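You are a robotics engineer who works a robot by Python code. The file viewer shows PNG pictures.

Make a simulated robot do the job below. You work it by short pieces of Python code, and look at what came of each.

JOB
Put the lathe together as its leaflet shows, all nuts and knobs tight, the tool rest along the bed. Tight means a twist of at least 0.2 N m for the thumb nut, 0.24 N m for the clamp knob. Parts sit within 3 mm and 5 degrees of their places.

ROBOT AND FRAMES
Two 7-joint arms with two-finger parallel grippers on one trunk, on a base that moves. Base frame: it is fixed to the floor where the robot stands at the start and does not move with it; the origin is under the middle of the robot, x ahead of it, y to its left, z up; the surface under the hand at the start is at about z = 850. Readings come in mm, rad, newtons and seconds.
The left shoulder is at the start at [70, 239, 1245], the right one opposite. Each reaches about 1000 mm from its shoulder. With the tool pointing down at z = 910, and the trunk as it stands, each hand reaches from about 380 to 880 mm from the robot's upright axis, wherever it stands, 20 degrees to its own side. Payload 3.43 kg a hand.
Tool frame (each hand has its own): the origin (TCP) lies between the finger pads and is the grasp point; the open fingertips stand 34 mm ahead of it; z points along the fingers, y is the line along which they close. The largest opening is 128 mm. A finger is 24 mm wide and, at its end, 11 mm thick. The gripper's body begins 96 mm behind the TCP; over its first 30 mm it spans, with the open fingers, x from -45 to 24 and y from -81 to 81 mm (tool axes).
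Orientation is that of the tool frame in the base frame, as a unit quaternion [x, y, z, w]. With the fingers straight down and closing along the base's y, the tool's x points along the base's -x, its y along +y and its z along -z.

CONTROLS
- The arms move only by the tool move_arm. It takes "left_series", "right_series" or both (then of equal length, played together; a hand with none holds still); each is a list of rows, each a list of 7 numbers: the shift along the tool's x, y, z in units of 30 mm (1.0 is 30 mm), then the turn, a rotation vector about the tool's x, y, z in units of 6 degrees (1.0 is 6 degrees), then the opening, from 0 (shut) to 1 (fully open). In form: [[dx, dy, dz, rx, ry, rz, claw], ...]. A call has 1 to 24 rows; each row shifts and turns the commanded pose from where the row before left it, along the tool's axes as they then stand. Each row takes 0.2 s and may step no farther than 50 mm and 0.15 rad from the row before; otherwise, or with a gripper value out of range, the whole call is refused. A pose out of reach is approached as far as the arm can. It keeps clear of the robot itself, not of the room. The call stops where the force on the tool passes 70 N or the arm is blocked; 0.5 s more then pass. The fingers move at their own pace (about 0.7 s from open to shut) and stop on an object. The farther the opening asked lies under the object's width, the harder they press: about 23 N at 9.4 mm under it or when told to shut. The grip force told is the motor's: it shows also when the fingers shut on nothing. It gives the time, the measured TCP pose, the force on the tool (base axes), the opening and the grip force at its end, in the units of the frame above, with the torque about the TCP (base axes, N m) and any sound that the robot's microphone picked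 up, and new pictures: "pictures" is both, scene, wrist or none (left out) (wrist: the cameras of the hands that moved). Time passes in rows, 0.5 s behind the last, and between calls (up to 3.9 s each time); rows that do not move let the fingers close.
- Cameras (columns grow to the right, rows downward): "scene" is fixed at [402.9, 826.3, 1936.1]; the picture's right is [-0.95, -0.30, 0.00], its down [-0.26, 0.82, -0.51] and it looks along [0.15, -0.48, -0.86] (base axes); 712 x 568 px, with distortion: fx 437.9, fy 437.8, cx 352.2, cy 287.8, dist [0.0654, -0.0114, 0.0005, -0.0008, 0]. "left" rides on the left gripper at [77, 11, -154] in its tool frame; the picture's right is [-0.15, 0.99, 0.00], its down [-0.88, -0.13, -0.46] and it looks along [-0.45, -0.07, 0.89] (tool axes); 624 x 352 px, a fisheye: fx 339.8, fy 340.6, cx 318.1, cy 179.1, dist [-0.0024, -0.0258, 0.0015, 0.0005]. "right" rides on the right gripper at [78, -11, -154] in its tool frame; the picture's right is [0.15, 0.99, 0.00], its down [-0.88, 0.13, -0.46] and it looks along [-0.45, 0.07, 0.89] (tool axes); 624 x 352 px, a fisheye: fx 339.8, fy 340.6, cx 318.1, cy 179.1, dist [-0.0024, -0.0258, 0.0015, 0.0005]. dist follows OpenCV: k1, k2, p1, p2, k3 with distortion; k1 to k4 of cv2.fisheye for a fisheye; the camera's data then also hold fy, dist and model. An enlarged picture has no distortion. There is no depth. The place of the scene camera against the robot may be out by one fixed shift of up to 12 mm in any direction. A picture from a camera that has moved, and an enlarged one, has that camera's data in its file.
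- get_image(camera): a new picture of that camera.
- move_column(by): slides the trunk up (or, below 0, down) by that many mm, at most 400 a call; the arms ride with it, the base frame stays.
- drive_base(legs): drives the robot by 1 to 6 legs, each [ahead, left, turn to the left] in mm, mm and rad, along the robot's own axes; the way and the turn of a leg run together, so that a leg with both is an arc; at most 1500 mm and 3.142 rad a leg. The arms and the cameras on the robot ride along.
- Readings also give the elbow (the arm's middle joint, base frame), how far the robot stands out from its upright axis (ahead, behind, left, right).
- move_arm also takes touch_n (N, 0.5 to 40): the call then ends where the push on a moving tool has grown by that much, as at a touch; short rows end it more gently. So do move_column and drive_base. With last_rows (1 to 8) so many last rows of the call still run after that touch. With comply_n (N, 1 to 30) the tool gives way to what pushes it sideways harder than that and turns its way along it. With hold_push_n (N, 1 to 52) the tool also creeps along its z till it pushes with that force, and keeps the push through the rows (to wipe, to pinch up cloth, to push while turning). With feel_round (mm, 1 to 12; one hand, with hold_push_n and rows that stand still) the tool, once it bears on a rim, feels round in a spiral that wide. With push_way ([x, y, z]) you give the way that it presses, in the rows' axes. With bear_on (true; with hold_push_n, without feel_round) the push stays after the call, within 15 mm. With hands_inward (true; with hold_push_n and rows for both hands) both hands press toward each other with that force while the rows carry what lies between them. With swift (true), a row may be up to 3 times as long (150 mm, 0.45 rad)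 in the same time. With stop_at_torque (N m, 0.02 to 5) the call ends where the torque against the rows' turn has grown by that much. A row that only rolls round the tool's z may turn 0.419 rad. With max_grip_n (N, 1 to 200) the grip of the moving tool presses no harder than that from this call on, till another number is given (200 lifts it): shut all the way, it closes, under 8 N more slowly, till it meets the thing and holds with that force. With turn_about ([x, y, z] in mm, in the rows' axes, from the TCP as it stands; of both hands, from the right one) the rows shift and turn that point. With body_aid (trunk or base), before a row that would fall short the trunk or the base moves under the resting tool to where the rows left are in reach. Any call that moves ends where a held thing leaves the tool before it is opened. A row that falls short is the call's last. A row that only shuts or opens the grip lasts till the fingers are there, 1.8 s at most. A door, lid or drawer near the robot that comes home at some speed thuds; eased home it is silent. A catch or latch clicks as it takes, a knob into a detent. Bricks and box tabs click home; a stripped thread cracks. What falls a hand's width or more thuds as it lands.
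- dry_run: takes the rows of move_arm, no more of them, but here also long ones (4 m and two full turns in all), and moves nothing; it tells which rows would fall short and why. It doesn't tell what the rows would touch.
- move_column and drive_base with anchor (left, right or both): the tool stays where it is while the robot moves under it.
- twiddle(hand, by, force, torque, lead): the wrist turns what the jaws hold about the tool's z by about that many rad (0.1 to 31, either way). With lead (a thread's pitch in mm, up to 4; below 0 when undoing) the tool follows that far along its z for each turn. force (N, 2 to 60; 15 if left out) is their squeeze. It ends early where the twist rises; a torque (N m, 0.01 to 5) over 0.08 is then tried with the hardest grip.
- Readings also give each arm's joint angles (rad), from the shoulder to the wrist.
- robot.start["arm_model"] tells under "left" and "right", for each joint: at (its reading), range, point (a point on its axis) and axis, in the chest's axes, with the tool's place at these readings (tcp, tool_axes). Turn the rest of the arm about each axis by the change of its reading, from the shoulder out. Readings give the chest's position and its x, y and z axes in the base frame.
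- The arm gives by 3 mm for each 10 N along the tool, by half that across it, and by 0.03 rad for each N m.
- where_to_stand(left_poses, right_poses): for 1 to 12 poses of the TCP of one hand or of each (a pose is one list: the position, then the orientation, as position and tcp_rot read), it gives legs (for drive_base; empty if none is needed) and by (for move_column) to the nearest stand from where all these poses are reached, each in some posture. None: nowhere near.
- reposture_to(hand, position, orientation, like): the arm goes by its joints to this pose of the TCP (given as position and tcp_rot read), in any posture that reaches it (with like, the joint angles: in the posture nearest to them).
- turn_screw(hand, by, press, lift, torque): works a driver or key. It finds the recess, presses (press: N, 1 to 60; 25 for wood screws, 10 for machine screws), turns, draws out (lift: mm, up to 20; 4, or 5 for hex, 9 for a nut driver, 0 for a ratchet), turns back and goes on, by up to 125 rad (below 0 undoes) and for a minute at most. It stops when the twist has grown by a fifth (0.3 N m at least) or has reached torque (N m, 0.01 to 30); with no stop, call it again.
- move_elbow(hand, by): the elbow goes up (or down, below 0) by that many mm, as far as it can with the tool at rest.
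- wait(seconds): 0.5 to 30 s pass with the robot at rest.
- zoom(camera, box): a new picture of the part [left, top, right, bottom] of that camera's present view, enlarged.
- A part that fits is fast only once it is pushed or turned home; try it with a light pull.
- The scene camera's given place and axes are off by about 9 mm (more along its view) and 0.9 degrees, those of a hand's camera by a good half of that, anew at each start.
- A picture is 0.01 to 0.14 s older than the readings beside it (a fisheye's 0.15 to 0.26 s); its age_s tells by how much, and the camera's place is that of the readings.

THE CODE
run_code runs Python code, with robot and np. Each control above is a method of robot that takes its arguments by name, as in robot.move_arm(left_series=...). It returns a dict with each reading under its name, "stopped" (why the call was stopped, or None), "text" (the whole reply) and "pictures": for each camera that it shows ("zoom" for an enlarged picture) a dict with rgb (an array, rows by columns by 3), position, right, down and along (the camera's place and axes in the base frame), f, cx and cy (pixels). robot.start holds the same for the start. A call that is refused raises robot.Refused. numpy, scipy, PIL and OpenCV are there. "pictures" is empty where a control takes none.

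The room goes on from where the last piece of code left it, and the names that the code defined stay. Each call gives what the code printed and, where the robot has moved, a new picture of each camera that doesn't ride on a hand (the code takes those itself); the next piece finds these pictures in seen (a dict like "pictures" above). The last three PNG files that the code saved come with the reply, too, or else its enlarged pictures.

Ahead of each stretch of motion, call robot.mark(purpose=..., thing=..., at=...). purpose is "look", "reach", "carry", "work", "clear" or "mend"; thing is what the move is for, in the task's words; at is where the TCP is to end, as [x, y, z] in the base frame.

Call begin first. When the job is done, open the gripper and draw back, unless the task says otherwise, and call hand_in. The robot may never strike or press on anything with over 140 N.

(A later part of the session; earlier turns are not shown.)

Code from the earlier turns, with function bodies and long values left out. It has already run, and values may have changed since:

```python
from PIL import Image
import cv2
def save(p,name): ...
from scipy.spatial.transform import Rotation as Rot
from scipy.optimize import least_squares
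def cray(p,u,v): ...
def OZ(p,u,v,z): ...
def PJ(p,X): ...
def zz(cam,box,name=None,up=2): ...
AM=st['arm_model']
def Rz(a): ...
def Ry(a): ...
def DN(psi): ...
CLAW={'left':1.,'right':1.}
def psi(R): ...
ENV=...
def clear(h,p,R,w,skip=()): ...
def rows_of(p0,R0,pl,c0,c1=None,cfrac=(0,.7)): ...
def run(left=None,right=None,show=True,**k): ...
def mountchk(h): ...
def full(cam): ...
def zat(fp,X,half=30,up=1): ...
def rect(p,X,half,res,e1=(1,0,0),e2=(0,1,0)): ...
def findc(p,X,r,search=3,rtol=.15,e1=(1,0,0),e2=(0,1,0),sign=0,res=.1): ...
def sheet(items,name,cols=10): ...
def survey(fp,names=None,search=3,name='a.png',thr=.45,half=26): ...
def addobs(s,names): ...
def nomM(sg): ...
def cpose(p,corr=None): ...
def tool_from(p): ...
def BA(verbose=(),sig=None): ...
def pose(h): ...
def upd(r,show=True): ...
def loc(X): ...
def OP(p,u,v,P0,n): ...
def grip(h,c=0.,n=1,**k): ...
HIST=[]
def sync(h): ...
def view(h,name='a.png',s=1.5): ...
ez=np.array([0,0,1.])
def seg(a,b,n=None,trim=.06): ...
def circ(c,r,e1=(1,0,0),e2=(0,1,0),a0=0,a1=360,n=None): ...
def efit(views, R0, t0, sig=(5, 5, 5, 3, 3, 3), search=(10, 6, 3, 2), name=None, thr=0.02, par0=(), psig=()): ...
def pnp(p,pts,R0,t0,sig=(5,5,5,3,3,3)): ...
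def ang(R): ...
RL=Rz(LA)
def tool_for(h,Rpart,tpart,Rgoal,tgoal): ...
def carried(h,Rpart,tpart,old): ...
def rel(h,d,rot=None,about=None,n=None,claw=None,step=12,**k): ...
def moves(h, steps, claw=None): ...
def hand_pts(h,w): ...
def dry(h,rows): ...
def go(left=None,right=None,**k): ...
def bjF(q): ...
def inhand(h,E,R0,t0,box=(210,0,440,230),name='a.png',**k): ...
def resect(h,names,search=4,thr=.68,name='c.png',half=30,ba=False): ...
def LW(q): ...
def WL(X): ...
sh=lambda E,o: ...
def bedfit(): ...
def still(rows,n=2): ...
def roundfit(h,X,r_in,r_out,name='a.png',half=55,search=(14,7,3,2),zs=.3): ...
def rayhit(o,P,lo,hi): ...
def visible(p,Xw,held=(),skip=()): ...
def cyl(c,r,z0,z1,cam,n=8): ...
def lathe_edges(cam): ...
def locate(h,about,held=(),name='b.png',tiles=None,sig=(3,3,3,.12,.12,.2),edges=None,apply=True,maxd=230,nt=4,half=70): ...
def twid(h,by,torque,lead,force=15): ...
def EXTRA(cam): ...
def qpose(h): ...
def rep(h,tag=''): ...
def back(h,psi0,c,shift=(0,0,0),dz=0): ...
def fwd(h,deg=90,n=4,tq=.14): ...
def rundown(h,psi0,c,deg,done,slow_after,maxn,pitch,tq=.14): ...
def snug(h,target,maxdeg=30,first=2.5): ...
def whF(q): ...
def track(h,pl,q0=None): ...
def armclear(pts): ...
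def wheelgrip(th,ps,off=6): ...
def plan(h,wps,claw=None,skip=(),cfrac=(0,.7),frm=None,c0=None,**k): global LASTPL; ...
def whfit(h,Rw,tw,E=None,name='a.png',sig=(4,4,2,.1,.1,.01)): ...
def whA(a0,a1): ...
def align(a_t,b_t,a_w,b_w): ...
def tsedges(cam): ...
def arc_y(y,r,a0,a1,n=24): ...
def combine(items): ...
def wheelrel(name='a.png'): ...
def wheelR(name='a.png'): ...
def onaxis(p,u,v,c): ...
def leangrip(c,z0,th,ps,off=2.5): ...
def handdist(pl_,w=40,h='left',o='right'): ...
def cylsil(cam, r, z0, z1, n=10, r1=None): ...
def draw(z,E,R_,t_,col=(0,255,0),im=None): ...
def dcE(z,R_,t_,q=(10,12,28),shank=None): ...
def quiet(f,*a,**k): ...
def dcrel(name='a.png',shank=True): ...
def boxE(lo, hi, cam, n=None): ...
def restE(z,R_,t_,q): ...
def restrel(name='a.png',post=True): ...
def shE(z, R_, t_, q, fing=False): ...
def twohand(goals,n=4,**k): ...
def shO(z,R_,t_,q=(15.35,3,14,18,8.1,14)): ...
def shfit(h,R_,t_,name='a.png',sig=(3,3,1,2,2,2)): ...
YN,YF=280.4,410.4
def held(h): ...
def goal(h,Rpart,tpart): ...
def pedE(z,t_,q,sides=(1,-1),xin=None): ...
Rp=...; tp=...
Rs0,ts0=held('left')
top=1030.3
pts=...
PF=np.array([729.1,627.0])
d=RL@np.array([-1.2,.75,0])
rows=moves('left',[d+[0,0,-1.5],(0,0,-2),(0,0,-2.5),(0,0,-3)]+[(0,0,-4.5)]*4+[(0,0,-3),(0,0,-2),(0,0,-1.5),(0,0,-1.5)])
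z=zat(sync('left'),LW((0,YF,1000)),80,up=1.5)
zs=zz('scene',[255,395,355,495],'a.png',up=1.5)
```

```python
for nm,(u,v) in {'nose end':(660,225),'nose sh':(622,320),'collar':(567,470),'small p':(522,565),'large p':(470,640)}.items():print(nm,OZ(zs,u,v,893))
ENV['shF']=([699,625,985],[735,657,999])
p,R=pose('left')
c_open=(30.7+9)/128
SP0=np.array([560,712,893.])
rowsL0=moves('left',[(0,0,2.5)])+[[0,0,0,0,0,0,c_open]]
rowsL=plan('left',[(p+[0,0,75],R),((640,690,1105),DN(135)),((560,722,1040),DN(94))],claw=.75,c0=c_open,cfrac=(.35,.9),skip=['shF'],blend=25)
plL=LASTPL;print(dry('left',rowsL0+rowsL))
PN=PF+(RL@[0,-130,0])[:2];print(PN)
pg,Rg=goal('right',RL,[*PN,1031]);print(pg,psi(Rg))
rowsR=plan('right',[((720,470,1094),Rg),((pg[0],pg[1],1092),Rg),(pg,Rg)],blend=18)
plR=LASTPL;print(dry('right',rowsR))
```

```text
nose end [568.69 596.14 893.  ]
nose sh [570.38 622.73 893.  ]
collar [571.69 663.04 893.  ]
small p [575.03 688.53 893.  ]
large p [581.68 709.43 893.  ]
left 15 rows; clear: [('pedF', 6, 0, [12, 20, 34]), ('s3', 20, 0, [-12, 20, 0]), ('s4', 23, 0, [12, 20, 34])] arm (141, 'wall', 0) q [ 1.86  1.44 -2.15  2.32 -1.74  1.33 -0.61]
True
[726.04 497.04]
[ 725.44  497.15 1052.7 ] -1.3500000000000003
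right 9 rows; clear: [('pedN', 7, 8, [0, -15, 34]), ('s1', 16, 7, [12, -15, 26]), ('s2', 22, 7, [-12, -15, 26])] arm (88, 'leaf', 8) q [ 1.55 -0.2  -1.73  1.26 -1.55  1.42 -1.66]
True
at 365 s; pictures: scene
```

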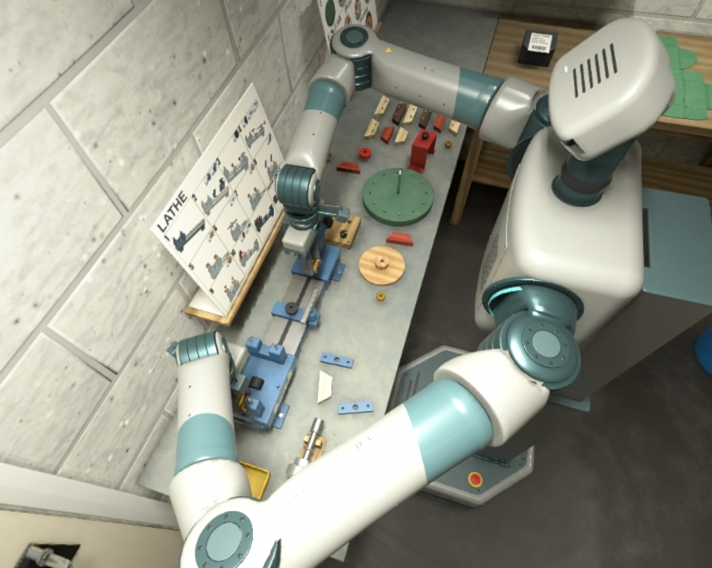

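```python
def pairdist(plL,plR,wL,wR,dL=0,dR=0):
    A_=hand_pts('left',wL);B_=hand_pts('right',wR);n=max(len(plL)+dL,len(plR)+dR);out=[]
    for i in range(n):
        p,R=plL[min(i-dL,len(plL)-1)] if i>=dL and plL else pose('left');q,S=plR[min(i-dR,len(plR)-1)] if i>=dR and plR else pose('right')
        out.append(int((np.linalg.norm((A_[:,:3]@R.T+p)[:,None]-(B_[:,:3]@S.T+q)[None],axis=2)-A_[:,3:4]-B_[None,:,3]).min()))
    return out
def idle(h,n,c=None):return [[0,0,0,0,0,0,CLAW[h] if c is None else c]]*n
rowsL=plan('left',[(p+[0,0,75],R),((650,690,1105),DN(135)),((574,712,1030),DN(88))],claw=.75,c0=c_open,cfrac=(.35,.9),skip=['shF'],blend=25);plL=LASTPL
dd=pairdist(plL,plR,96,31,2,8);print(dd)
assert min(dd)>45
robot.mark(purpose='clear',thing='lower bearing shell (far pedestal)',at=[730,626,1098])
r=run(rowsL0,None,show=False)
robot.mark(purpose='carry',thing='lower bearing shell (near pedestal); left hand goes above the spindle',at=pg.round(1).tolist())
r=go(rowsL,idle('right',6)+rowsR)
view('left','a.png');view('right','b.png')
```

```text
left 16 rows; clear: [('pedF', 6, 0, [12, 20, 34]), ('s3', 20, 0, [-12, 20, 0]), ('s4', 23, 0, [12, 20, 34])] arm (141, 'wall', 0) q [ 1.83  1.38 -2.16  2.29 -1.76  1.29 -0.68]
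[205, 205, 204, 204, 210, 217, 226, 237, 218, 186, 154, 122, 102, 85, 83, 95, 100, 103]
stop: None | t 369.6
  left [ 572.07  712.01 1029.72] z [-0.0056, -0.001, -1.0] psi 87.95 rd [ 0.13 -0.91  0.58] F [-0.1, -0.6, 0.1] M [0.0, 0.06, 0.0] w 95.6 g 0.1 q [ 1.79  1.38 -2.12  2.29 -1.77  1.3  -0.68]
  right [ 726.66  496.87 1052.27] z [0.0015, 0.0005, -1.0] psi -1.35 rd [-0.86 -1.77 -0.07] F [-0.2, -0.5, -1.3] M [0.01, 0.0, 0.0] w 30.7 g 23.3 q [ 1.54 -0.19 -1.72  1.27 -1.56  1.42 -1.66]
at 370 s; pictures: scene, a.png, b.png
```

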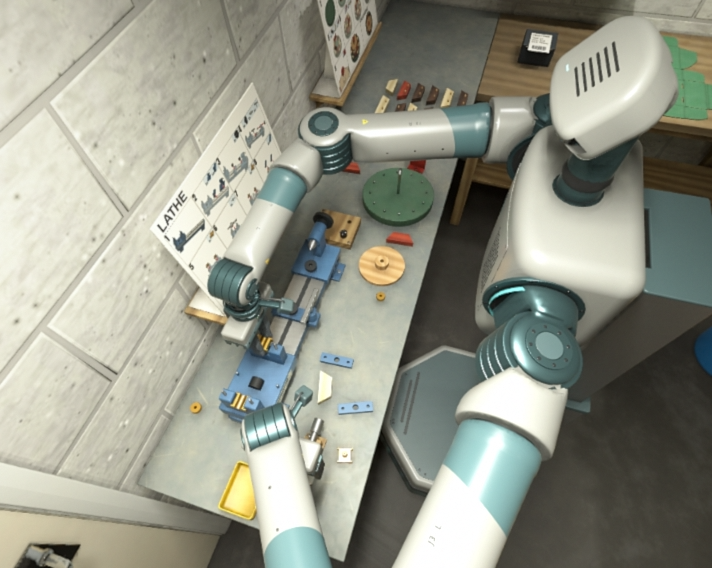

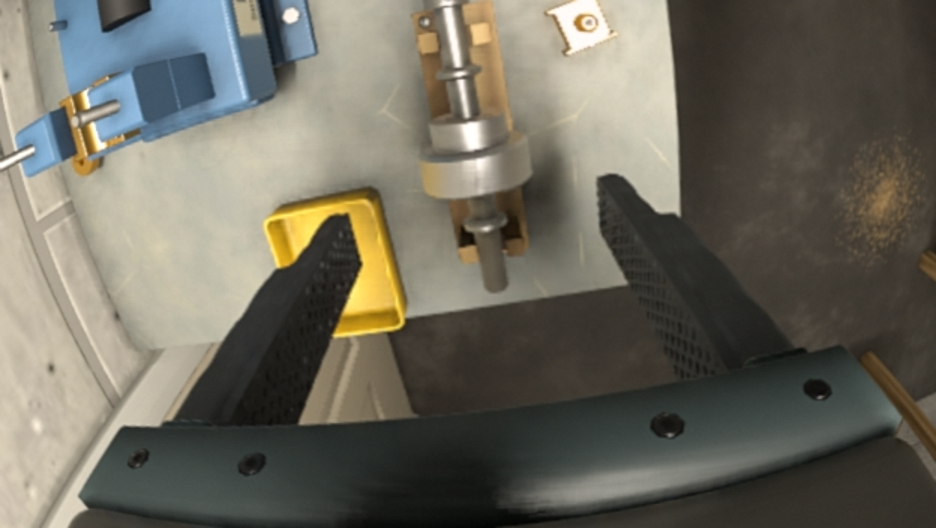

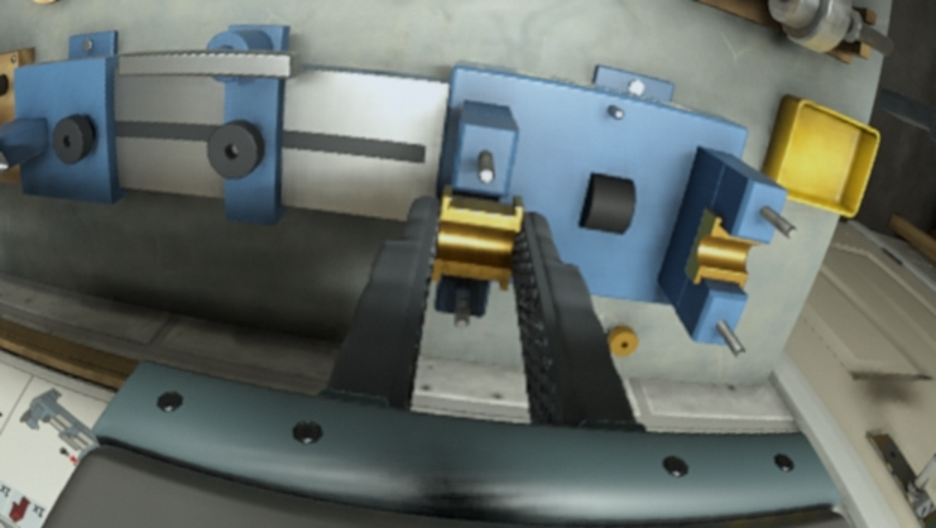

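```python
def pedO(z,t_,q=(12,15.2,43.8,27.6),hid=22,studs=True):
    # outer rim of the two posts (chamfer's lower edge = origin's height); the post away from the camera is partly hidden
    hw,xi,xo,zs=q;cam=RL.T@(cpose(z)[1]-t_);E=[]
    for s in(1,-1):
        near=s*cam[0]>0;x0=xi+2 if near else hid
        for sy in(1,-1):E+=[seg((s*x0,sy*hw,0),(s*(xo-2),sy*hw,0),12,.08)]
        E+=[seg((s*xo,-hw+2,0),(s*xo,hw-2,0),10,.1)]
        if near:E+=[seg((s*xi,-hw+2,0),(s*xi,hw-2,0),10,.1)]
        if studs:E+=[(a+[s*31,0,0],b) for a,b in cylsil(cam-[s*31,0,0],3,4,zs-2,8)]+[circ((s*31,0,zs),2.1,n=12)]
    return E
t0=np.r_[PN,1010.7]
z=zat(sync('right'),t0+[0,0,5],85)
Rp,tp,q=efit([(z,pedO(z,t0,hid=27))],RL,t0,sig=(3,3,1,.3,.3,.5),search=(20,12,6,3,2),name='a.png',thr=.012)
print('ped',tp,WL(tp),ang(Rp))
Rs,ts=held('right');print(ts);zs=zat(sync('right'),ts-ez*5,52,up=1.6);save(zs,'b.png')
Image.fromarray(zs['rgb']).resize((998,998),Image.BICUBIC).save('b.png')
```

```text
fit d [ 2.53 -1.43 -1.19 -0.22 -0.18 -0.12] par [] n 132 / 134 med 0.26 in1 0.87
ped [ 728.53  495.54 1009.51] [   2.04  279.13 1009.51] [-0.22 -0.18 -1.47]
[ 727.29  496.76 1030.57]
at 370 s; pictures: a.png, b.png
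```

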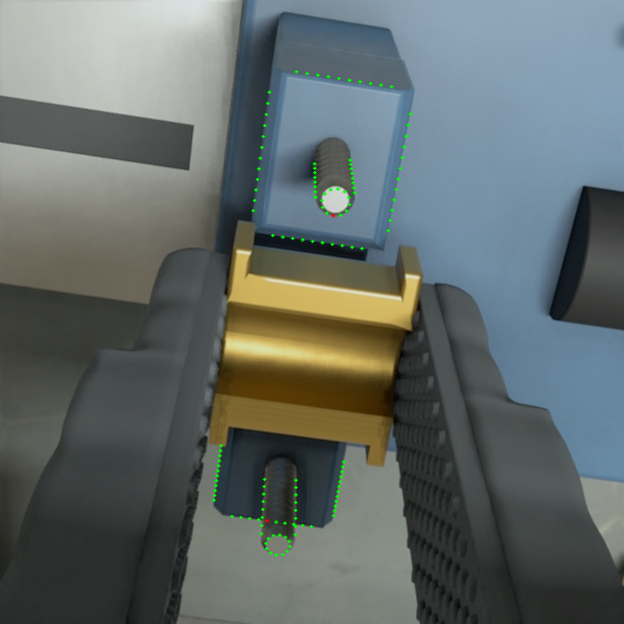

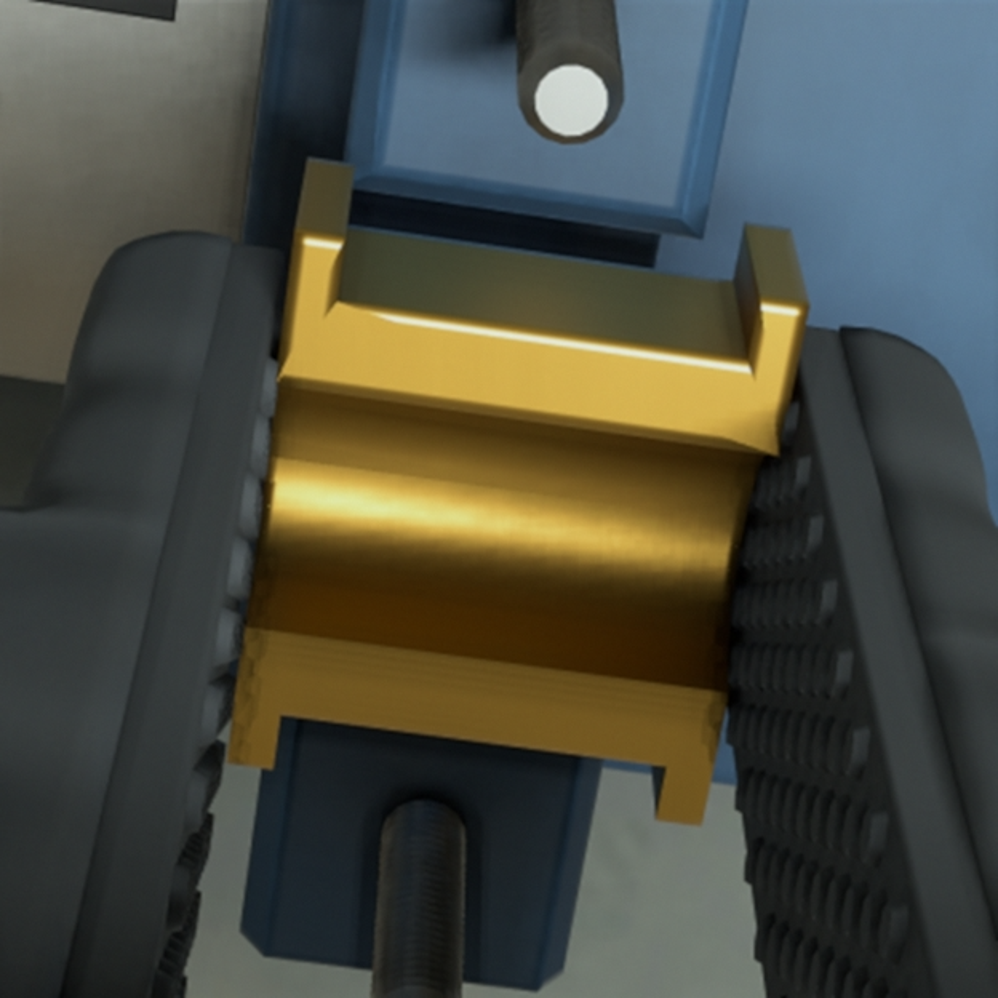

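```python
L_,tf,wf=15.35,2.9,17.8
pts=[((-wf,-L_,-14),307,158),((-wf,-L_+tf,-14),353,163),((-wf,L_-tf,-14),745,224),((-wf,L_,-14),791,229),
((-wf,-L_,0),301,240),((-wf,-L_+tf,0),344,245),((-wf,L_-tf,0),762,305),((-wf,L_,0),808,310),
((wf,-L_,0),229,763),((wf,-L_+tf,0),274,769),((wf,L_-tf,0),659,820),((wf,L_,0),703,826)]
def pn(z,pts,R0,t0,sig=(5,5,2,3,3,3)):
    P=np.array([a for a,_,_ in pts],float);uv=np.array([[u,v] for _,u,v in pts],float)
    f=lambda x:np.r_[(PJ(z,P@(R0@Rot.from_rotvec(np.radians(x[3:])).as_matrix()).T+t0+R0@x[:3])-uv).ravel()/2,x/np.array(sig)]
    s=least_squares(f,np.zeros(6));x=s.x;print('rms px',np.sqrt((s.fun[:-6]**2).mean())*2);return R0@Rot.from_rotvec(np.radians(x[3:])).as_matrix(),t0+R0@x[:3]
Rs2,ts2=pn(zs,pts,RL,ts)
print(ts2,ang(Rs2),'rel',Rp.T@(ts2-tp),'bottom rel',Rp.T@(ts2-14*Rs2[:,2]-tp),ang(Rp.T@Rs2))
```

```text
rms px 1.7486130922414795
[ 727.33  496.8  1030.41] [-0.48  0.67 -1.42] rel [-1.16  1.15 20.91] bottom rel [-1.37  1.08  6.91] [-0.27  0.85  0.06]
at 370 s; pictures: none, as the robot has not moved
```

```python
robot.mark(purpose='carry',thing='lower bearing shell (near pedestal)',at=[727.9,495.8,1020.4])
d=RL@np.array([1.3,-1.1,0])
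rows=moves('right',[d+[0,0,-1.5],(0,0,-2),(0,0,-2.5),(0,0,-3)]+[(0,0,-4.5)]*4+[(0,0,-3),(0,0,-2),(0,0,-1.5),(0,0,-1.5),(0,0,-1.5)])
r=go(None,rows,touch_n=9)
z=zat(sync('right'),np.r_[PN,1000],80,up=1);save(z,'a.png')
```

```text
stop: stopped in row 13 (right hand): the force on the tool changed by as much as was asked; the commanded pose now lies on the row's line, as far along as the tool got | t 372.9
  right [ 726.78  497.42 1022.69] z [-0.0009, 0.0017, -1.0] psi -1.29 rd [-0.38 -0.82 -1.29] F [-2.8, -0.8, 0.2] M [-0.01, 0.11, -0.02] w 30.7 g 23.7 q [ 1.49 -0.2  -1.75  1.25 -1.59  1.38 -1.67]
at 373 s; pictures: scene, a.png
```

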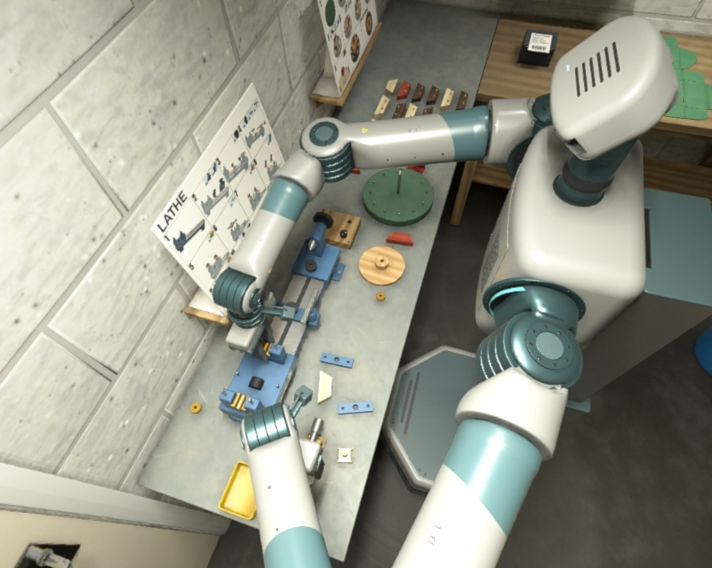

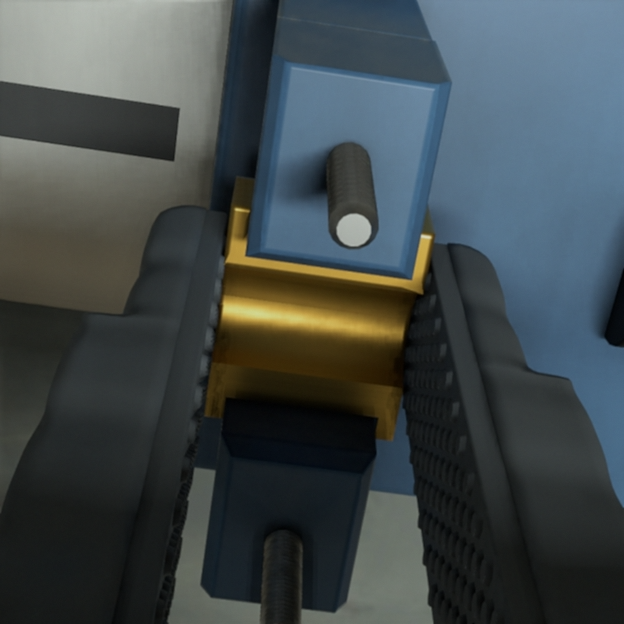

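```python
robot.mark(purpose='work',thing='lower bearing shell (near pedestal)',at=[726.6,497.4,1020])
r=go(None,still(moves('right',[(-.5,0,-1.5),(0,0,-1.5)]),2))
z=zat(sync('right'),np.r_[PN,1010],100)
t0=np.r_[PN,1010.7]
Rp,tp,q=efit([(z,pedO(z,t0,hid=18))],RL,t0,sig=(3,3,2,.3,.3,.5),search=(20,12,6,3,2),name=None,thr=.012)
print('ped',tp,'shell top',held('right')[1]-tp)
fl=sync('left')
za=zat(fl,(573,660,893),70);zb=zat(fl,(577,760,893),70)
Image.fromarray(za['rgb']).resize((936,int(936*za['rgb'].shape[0]/za['rgb'].shape[1])),Image.BICUBIC).save('a.png');za['up']=936/za['rgb'].shape[1]
Image.fromarray(zb['rgb']).resize((936,int(936*zb['rgb'].shape[0]/zb['rgb'].shape[1])),Image.BICUBIC).save('b.png');zb['up']=936/zb['rgb'].shape[1]
print(za['rgb'].shape,zb['rgb'].shape)
```

```text
stop: None | t 373.8
  right [ 726.8   497.38 1022.66] z [-0.0001, 0.0021, -1.0] psi -1.30 rd [-0.4  -0.78 -1.36] F [-1.9, -0.1, 8.0] M [-0.04, 0.1, -0.02] w 30.7 g 22.8 q [ 1.49 -0.2  -1.75  1.24 -1.6   1.38 -1.67]
   left_mean force: [-0.3, 0.06, 0.0] / right_mean force: [-1.96, -0.75, 6.98]
fit d [ 1.51 -0.23  1.96 -0.21 -0.3   0.02] par [] n 122 / 134 med 0.27 in1 0.99
ped [ 727.54  496.77 1012.66] shell top [ -0.14   0.54 -11.7 ]
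(624, 624, 3) (624, 624, 3)
at 374 s; pictures: scene, a.png, b.png
```

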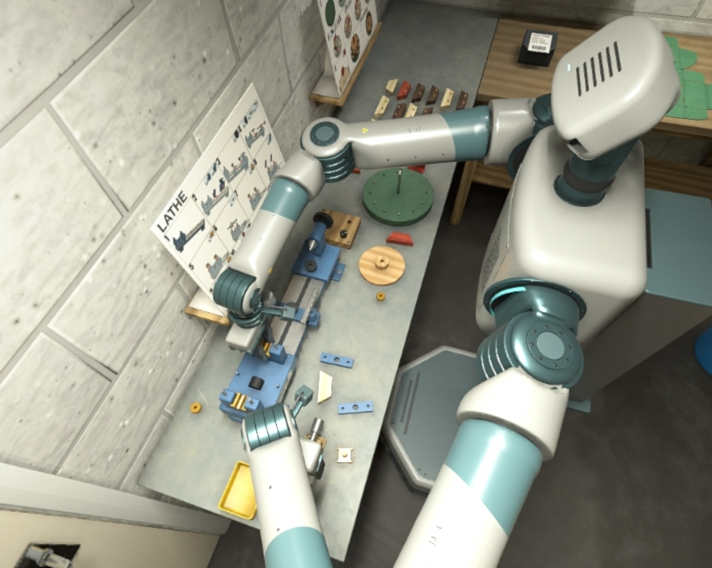

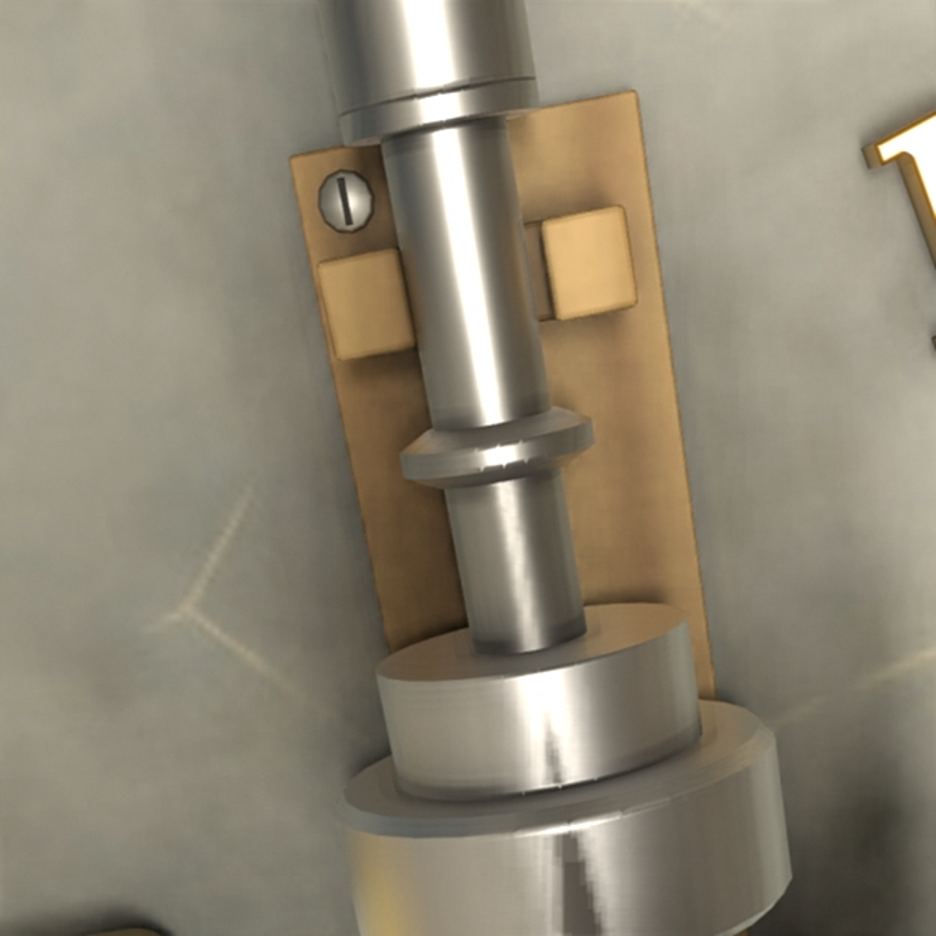

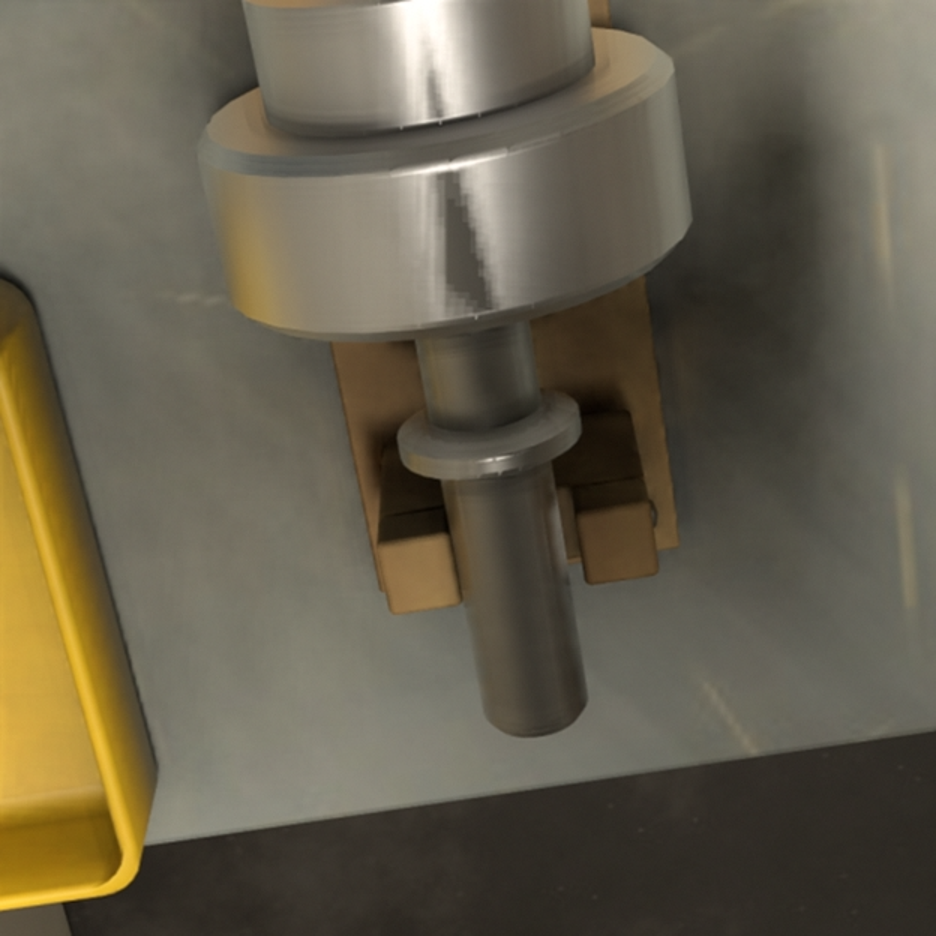

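```python
ENV['shN']=([699,495,985],[735,527,999])
za['up']=1;zb['up']=1
zsc=zz('scene',[295,405,345,465],None,up=1)
def spR(yaw):return Rz(yaw)@np.array([[1,0,0],[0,0,-1],[0,1,0.]]).T
R0=spR(-2.5);t0=np.array([571,643,893.])
def spE(z,R_,t_,q,parts):
    cam=R_.T@(cpose(z)[1]-t_);rs,rn,r1,r2=q;S={'nose':(rn,-44,-24),'j1':(rs,-14,14),'m':(rs,28,42),'p1':(r1,50,60),'p2':(r2,68,84),'tail':(rs,128,160)};E=[]
    for k in parts:E+=cylsil(cam,*S[k],n=10)
    return E
ims=[]
for z,parts in((za,['nose','j1','m','p1','p2']),(zb,['p1','p2','tail']),(zsc,['nose','j1'])):
    im=draw(z,spE(z,R0,t0,(8,13,21,31),parts),R0,t0);ims.append(cv2.resize(im,(int(im.shape[1]*624/im.shape[0]),624)))
Image.fromarray(np.hstack(ims)).save('a.png')
```

```text
at 374 s; pictures: none, as the robot has not moved
```

View a.png

```text
The path a.png is not an absolute path, it should start with `/`. Maybe you meant /a.png?
```

```python
import os;print(os.getcwd())
VS=((za,['nose','j1','m','p1','p2']),(zb,['p1','p2','tail']),(zsc,['nose','j1']))
Rsp,tsp,qs=efit([(z,(lambda z,parts:lambda q:spE(z,R0,t0,q,parts))(z,parts)) for z,parts in VS],R0,t0,sig=(5,4,.01,.3,3,.01),par0=(8,13,21,31),psig=(.1,1,2,2),search=(25,14,7,3,2),name='b.png',thr=.012)
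print(tsp,Rsp[:,2])
```

```text
/workdir/runs/start0
fit d [-0.28 -1.67 -0.   -0.06 -1.21 -0.  ] par [ 7.93 12.34 21.81 31.6 ] n 161 / 200 med 0.20 in1 0.95
[570.72 643.01 894.67] [ 0.02  1.   -0.  ]
at 374 s; pictures: b.png
```

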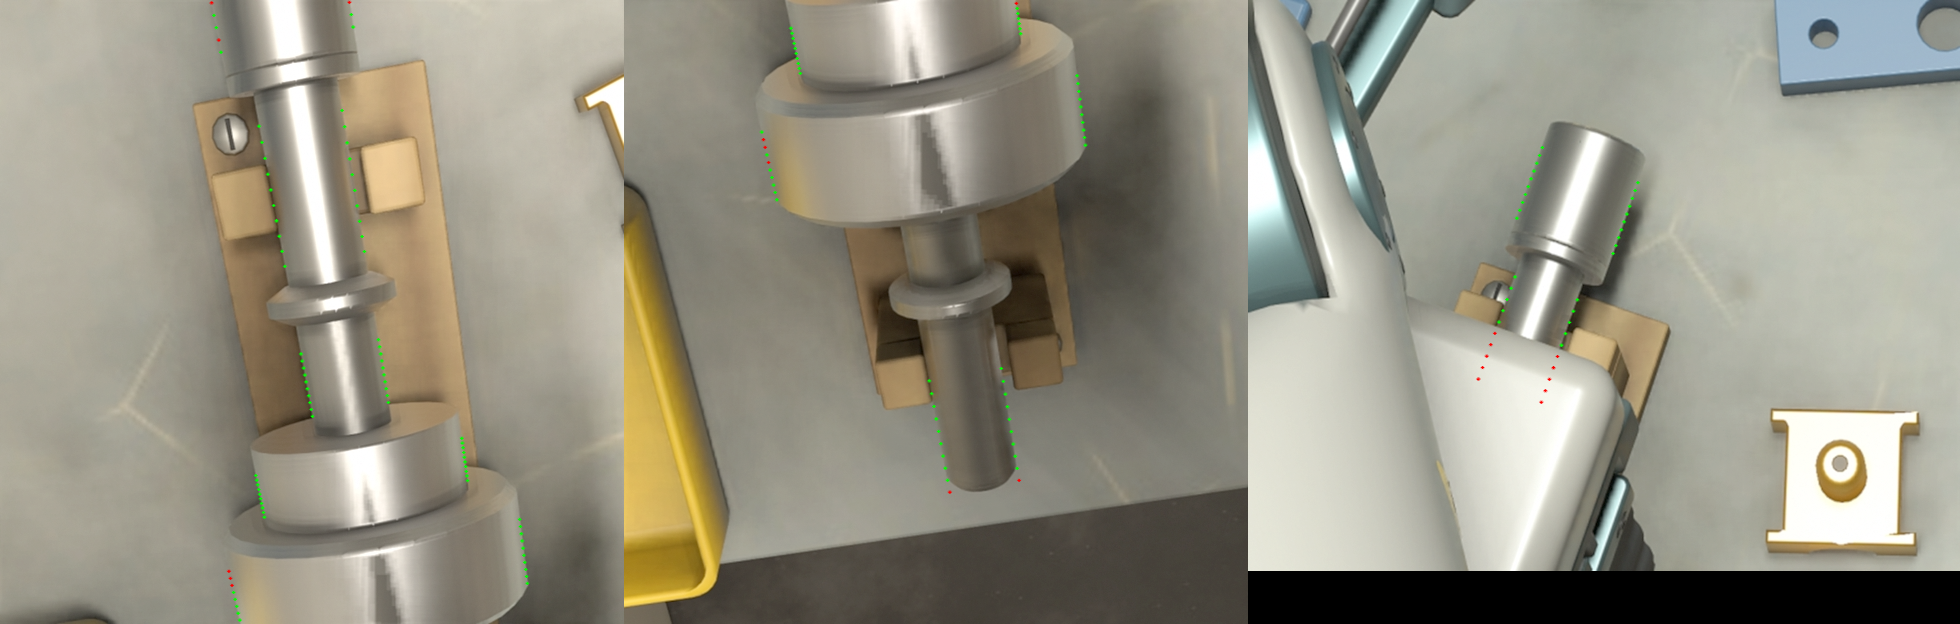

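```python
def oncyl(z,u,v,R_,t_,r):
    c,d=cray(z,u,v);c=R_.T@(c-t_);d=R_.T@d;a=d[:2]@d[:2];b=c[:2]@d[:2];cc=c[:2]@c[:2]-r*r;s=(-b-np.sqrt(max(b*b-a*cc,0)))/a;return (c+s*d)
za['up']=zb['up']=1.5
for nm,z,u,v,r in [('nose step',za,435,92,12.4),('nose collar end',za,437,121,12.4),('shaft start',za,445,128,8),('j1 end',za,490,424,8),('c1 rim a',za,498,449,12.4),('c1 rim b',za,500,470,12.4),('shaft2 end',za,528,652,8),('p1 a',za,540,672,21.8),('p1 b',za,555,793,21.8),('p2 a',za,565,825,31.6),
  ('p2 a',zb,440,166,31.6),('p2 b',zb,475,318,31.6),('c2 root',zb,485,427,8),('c2 rim a',zb,492,458,12.4),('c2 rim b',zb,494,474,12.4),('tail',zb,536,737,8)]:
    print(nm,oncyl(z,u,v,Rsp,tsp,r))
print('nose end',oncyl(zsc,1600-1248,125,Rsp,tsp,12.4))
print('roller',[WL(OZ(sync('right'),u/1.5,v/1.5,962)) for u,v in ((590,205),(635,205))])
view('right','a.png')
```

```text
nose step [ -0.46 -12.39 -20.91]
nose collar end [ -0.11 -12.4  -17.94]
shaft start [ -0.72  -7.97 -17.3 ]
j1 end [-0.01 -8.   16.13]
c1 rim a [ -0.67 -12.38  18.88]
c1 rim b [ -0.47 -12.39  21.37]
shaft2 end [ 0.15 -8.   44.92]
p1 a [ -1.56 -21.74  45.24]
p1 b [ -0.83 -21.78  60.93]
p2 a [ -1.83 -31.55  62.81]
p2 a [ -0.96 -31.59  62.95]
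p2 b [ -2.02 -31.54  82.17]
c2 root [  0.11  -8.   105.66]
c2 rim a [ -0.31 -12.4  108.52]
c2 rim b [ -0.21 -12.4  110.88]
tail [  0.45  -7.99 154.94]
nose end [ -1.23 -12.34 -49.9 ]
roller [array([-10.12, 331.83, 962.  ]), array([-13.92, 353.33, 962.  ])]
at 374 s; pictures: a.png
```

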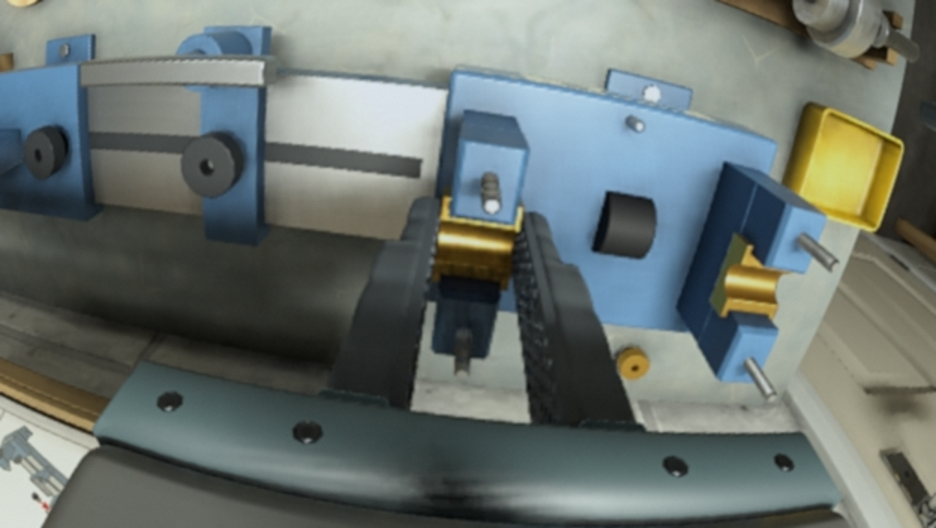

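```python
fs=full('scene');print(PJ(fs,[849,-279,870]),PJ(fs,[492,646,870]))
z1=zat(fs,[849,-279,865],18);z2=zat(sync('left'),[492,646,865],35)
a=cv2.resize(z1['rgb'],(700,int(700*z1['rgb'].shape[0]/z1['rgb'].shape[1])),interpolation=cv2.INTER_CUBIC);b=cv2.resize(z2['rgb'],(700,int(700*z2['rgb'].shape[0]/z2['rgb'].shape[1])),interpolation=cv2.INTER_CUBIC)
print(z1['rgb'].shape,z2['rgb'].shape)
Image.fromarray(a).save('a.png');Image.fromarray(b).save('b.png');z1['up']=700/z1['rgb'].shape[1];z2['up']=700/z2['rgb'].shape[1]
print([ (i,h['cam'],h['st'],np.round(h['position']).tolist()) for i,h in enumerate(HIST) if h['cam']=='right' and h['position'][1]<-50])
```

```text
[[324.91 154.08]] [[344.85 454.2 ]]
(571, 712, 3) (624, 624, 3)
[(0, 'right', 7, [820.0, -167.0, 1121.0]), (1, 'right', 8, [818.0, -166.0, 1121.0]), (13, 'right', 17, [597.0, -113.0, 1263.0]), (18, 'right', 21, [599.0, -112.0, 1263.0]), (44, 'right', 81, [598.0, -112.0, 1263.0]), (47, 'right', 83, [598.0, -112.0, 1263.0]), (49, 'right', 84, [598.0, -112.0, 1263.0]), (51, 'right', 85, [598.0, -113.0, 1263.0]), (53, 'right', 86, [599.0, -116.0, 1263.0]), (55, 'right', 87, [598.0, -114.0, 1263.0]), (57, 'right', 88, [598.0, -113.0, 1263.0]), (59, 'right', 89, [598.0, -113.0, 1263.0]), (61, 'right', 90, [598.0, -114.0, 1263.0]), (64, 'right', 92, [599.0, -114.0, 1263.0]), (68, 'right', 95, [599.0, -114.0, 1263.0]), (70, 'right', 96, [598.0, -112.0, 1263.0]), (72, 'right', 97, [598.0, -113.0, 1263.0]), (74, 'right', 98, [598.0, -112.0, 1263.0]), (77, 'right', 100, [598.0, -113.0, 1263.0]), (79, 'right', 101, [598.0, -112.0, 1263.0]), (81, 'right', 102, [598.0, -113.0, 1263.0]), (97, 'right', 115, [561.0, -302.0, 1060.0]), (99, 'right', 116, [556.0, -305.0, 1041.0]), (101, 'right', 117, [556.0, -304.0, 1040.0])]
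at 374 s; pictures: a.png, b.png
```

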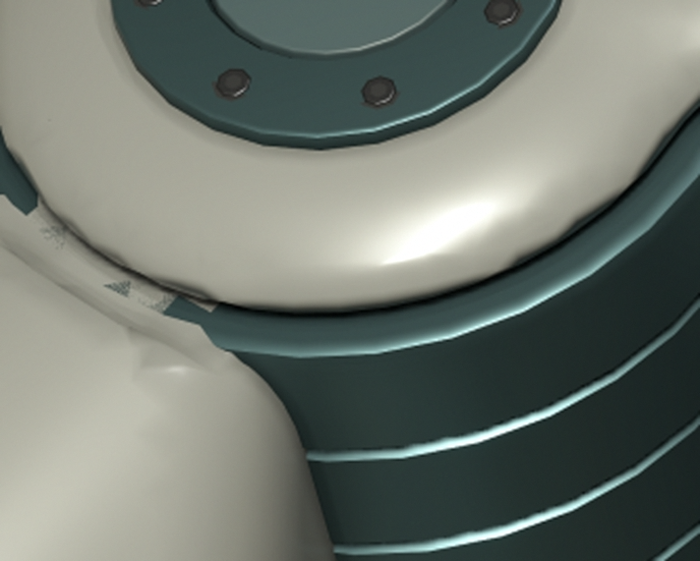

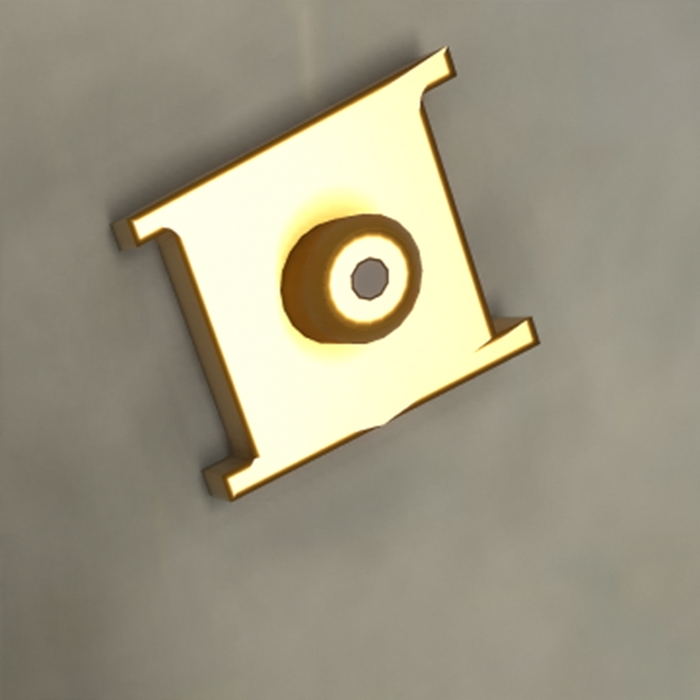

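```python
ims=[]
for i in (0,1,44,97):
    h=HIST[i];print(i,PJ(h,[849,-279,865]))
    im=rect(h,np.array([849,-279,865.]),40,.2,e1=(-1,0,0),e2=(0,-1,0));ims.append(im)
ims.append(rect(robot.start['pictures']['scene']|{'cam':'scene','up':1,'st':-1},np.array([849,-279,865.]),40,.2,e1=(-1,0,0),e2=(0,-1,0)))
Image.fromarray(np.hstack(ims)).save('a.png')
for nm,(u,v) in {'a':(114,224),'a2':(127,219),'b':(449,46),'c':(540,342),'d':(232,501)}.items():print(nm,OZ(z2,u,v,865))
print('cup',OZ(z2,369,279,878))
```

```text
0 [[ 362.84 -105.32]]
1 [[ 363.   -107.69]]
44 [[208.85 210.92]]
97 [[537.91 272.02]]
a [515.03 636.94 865.  ]
a2 [513.62 636.73 865.  ]
b [479.05 627.39 865.  ]
c [471.17 656.65 865.  ]
d [505.49 666.1  865.  ]
cup [491.71 646.87 878.  ]
at 374 s; pictures: none, as the robot has not moved
```

View /workdir/runs/start0/a.png

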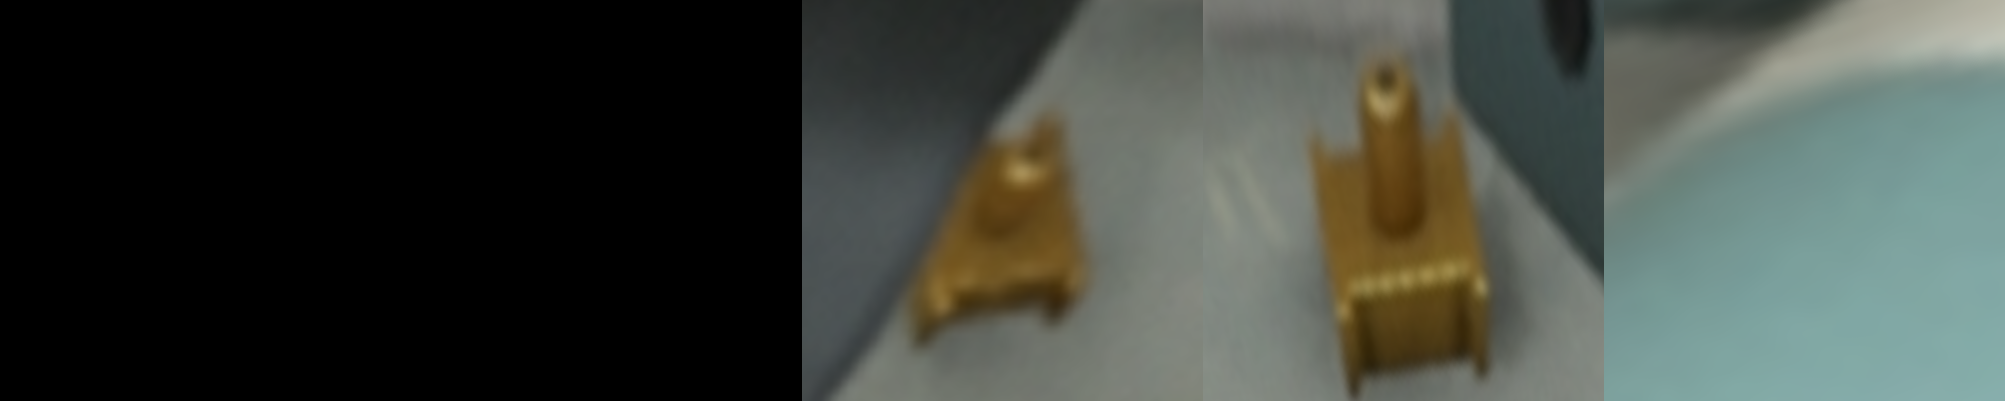

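```python
tsp[2]=893.8
gS=tsp+Rsp[:,2]*47.5+[0,0,20];RS=DN(88.7);print(gS)
rowsL=plan('left',[(gS+[0,0,45],RS),(gS,RS)],claw=72/128,cfrac=(0,.5),skip=['spin0'],blend=15,step=28);plL=LASTPL;print(dry('left',rowsL))
UB2=np.array([846.5,-278.3,865.])
p,R=pose('right')
for th,ps in((12,-15),(15,-20)):
    pg,Rg=leangrip(UB2,866.5,th,ps,off=10);print(pg,clear('right',pg,Rg,30,['table']).get('wall'))
    hov=pg+[0,0,32]
    rowsR0=moves('right',[(0,0,2.5)])+[[0,0,0,0,0,0,c_open]]
    rowsR=plan('right',[(p+[0,0,75],R),((680,380,1105),R),((680,80,1095),DN(-8)),((780,-200,1000),Rg),(hov+[-10,5,25],Rg),(hov,Rg)],claw=30/128,c0=c_open,cfrac=(.3,.9),skip=['shN'],blend=30,step=42);plR=LASTPL
    print(dry('right',rowsR0+rowsR),dry('right',plan('right',[((680,80,1095),DN(-8)),(pg,Rg)],n=6)))
```

```text
[571.78 690.5  913.75]
left 6 rows; clear: [('tray', 26, 5, [-12, -48, 34]), ('table', 30, 5, [-12, 36, 34])] arm (124, 's3', 5) q [ 1.54  1.22 -2.22  2.18 -2.02  1.04 -0.5 ]
True
[ 841.35 -276.92  902.25] (np.float64(34.563713159691815), array([ -45.,   23., -101.]))
right 24 rows; clear: [('shelf2', -13, 23, [-24, -67, -107]), ('leaf2', -4, 23, [-24, -67, -118]), ('pedN', 4, 0, [-12, -20, 34]), ('s1', 19, 0, [12, -20, 34])] arm (55, 'wall', 23) q [ 1.37  1.02 -1.82  1.21 -1.63  0.96 -2.63]
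right 6 rows; clear: [('shelf2', -13, 5, [-24, -67, -139]), ('leaf2', -2, 5, [-24, -67, -150]), ('table', 17, 5, [12, 15, 34]), ('barrel', 25, 1, [-12, -27, 34])] arm (42, 'shelf2', 5) q [ 1.33  0.98 -1.85  1.16 -1.61  0.89 -2.64]
True True
[ 839.73 -275.83  902.45] (np.float64(36.2139264927074), array([-12. ,  26.5,  34. ]))
right 24 rows; clear: [('shelf2', -13, 23, [-24, -67, -107]), ('leaf2', 1, 23, [-24, -67, -118]), ('pedN', 4, 0, [-12, -20, 34]), ('s1', 19, 0, [12, -20, 34])] arm (67, 'wall', 23) q [ 1.38  1.04 -1.84  1.28 -1.72  0.92 -2.45]
right 6 rows; clear: [('shelf2', -10, 5, [-24, -67, -139]), ('leaf2', 7, 5, [-24, -67, -150]), ('table', 17, 5, [12, 15, 34]), ('barrel', 25, 1, [-12, -27, 34])] arm (46, 'shelf2', 5) q [ 1.34  1.   -1.87  1.23 -1.71  0.85 -2.46]
True True
at 374 s; pictures: scene
```

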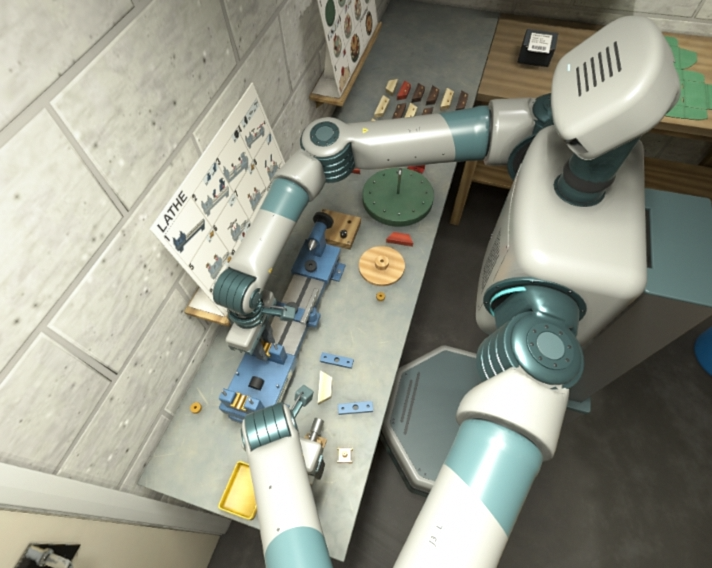

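```python
for th in(10,14,18,22):
  for ps in(-30,-40,-50,-60):
    pg,Rg=leangrip(UB2,866.5,th,ps,off=10);best={}
    for dz in(0,15,32):
        for n,(d,pt) in clear('right',pg+[0,0,dz],Rg,30,['table']).items():best[n]=min(best.get(n,999),d)
    print(th,ps,[(n,round(d)) for n,d in sorted(best.items(),key=lambda x:x[1])[:3]])
print(AM['right']['range'])
```

```text
10 -30 [('shelf2', -13), ('leaf2', 1), ('wall', 23)]
10 -40 [('shelf2', -6), ('leaf2', 10), ('wall', 13)]
10 -50 [('shelf2', 0), ('wall', 5), ('leaf2', 20)]
10 -60 [('wall', -2), ('shelf2', 10), ('leaf2', 29)]
14 -30 [('shelf2', -8), ('leaf2', 8), ('wall', 31)]
14 -40 [('shelf2', -2), ('leaf2', 18), ('wall', 20)]
14 -50 [('shelf2', 7), ('wall', 11), ('leaf2', 30)]
14 -60 [('wall', 3), ('shelf2', 19), ('leaf2', 37)]
18 -30 [('shelf2', -3), ('leaf2', 16), ('wall', 33)]
18 -40 [('shelf2', 4), ('wall', 28), ('leaf2', 28)]
18 -50 [('shelf2', 16), ('wall', 17), ('leaf2', 40)]
18 -60 [('wall', 8), ('shelf2', 28), ('leaf2', 46)]
22 -30 [('shelf2', 1), ('leaf2', 26), ('wall', 34)]
22 -40 [('shelf2', 13), ('wall', 31), ('leaf2', 38)]
22 -50 [('wall', 24), ('shelf2', 25), ('leaf2', 48)]
22 -60 [('wall', 13), ('shelf2', 37), ('leaf2', 54)]
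[[-1.15192, 2.96706], [-0.40143, 2.56563], [-2.56563, 2.56563], [0.03491, 2.51327], [-2.86234, 2.86234], [-2.00713, 2.00713], [-3.00197, 3.00197]]
at 374 s; pictures: none, as the robot has not moved
```

```python
TH2,PS2=22,-49
pg,Rg=leangrip(UB2,866.4,TH2,PS2,off=6.5);hov=pg+[0,0,30]
p,R=pose('right')
rowsR=plan('right',[(p+[0,0,75],R),((680,380,1105),R),((680,80,1095),Rz(-15)@Ry(-6)@DN(0)),((770,-180,985),Rg),(hov+[-14,16,22],Rg),(hov,Rg)],claw=30/128,c0=c_open,cfrac=(.3,.9),skip=['shN'],blend=30,step=43);plR=LASTPL
ok=dry('right',rowsR0+rowsR);print(ok,len(rowsR))
pp,Rpp=leangrip(np.r_[PN,0],1014.4,TH2,PS2-13.4,off=6.5)
print(dry('right',plan('right',[(pp,Rpp)],n=4)))
```

```text
right 23 rows; clear: [('pedN', 4, 0, [-12, -20, 34]), ('s1', 19, 0, [12, -20, 34]), ('shelf2', 21, 22, [-24, -67, -96]), ('wall', 22, 22, [-24, 67, -96])] arm (67, 'wall', 22) q [ 1.41  0.99 -1.91  1.37 -2.    1.   -1.68]
True 23
right 4 rows; clear: [('pedN', -8, 1, [12, -15, 34]), ('shN', -4, 0, [0, -15, 34]), ('s1', -1, 3, [12, -27, 26]), ('s2', 0, 3, [-12, 27, 34])] arm (100, 'leaf', 0) q [ 1.57 -0.43 -1.86  1.08 -1.63  1.64 -0.55]
True
at 374 s; pictures: scene
```

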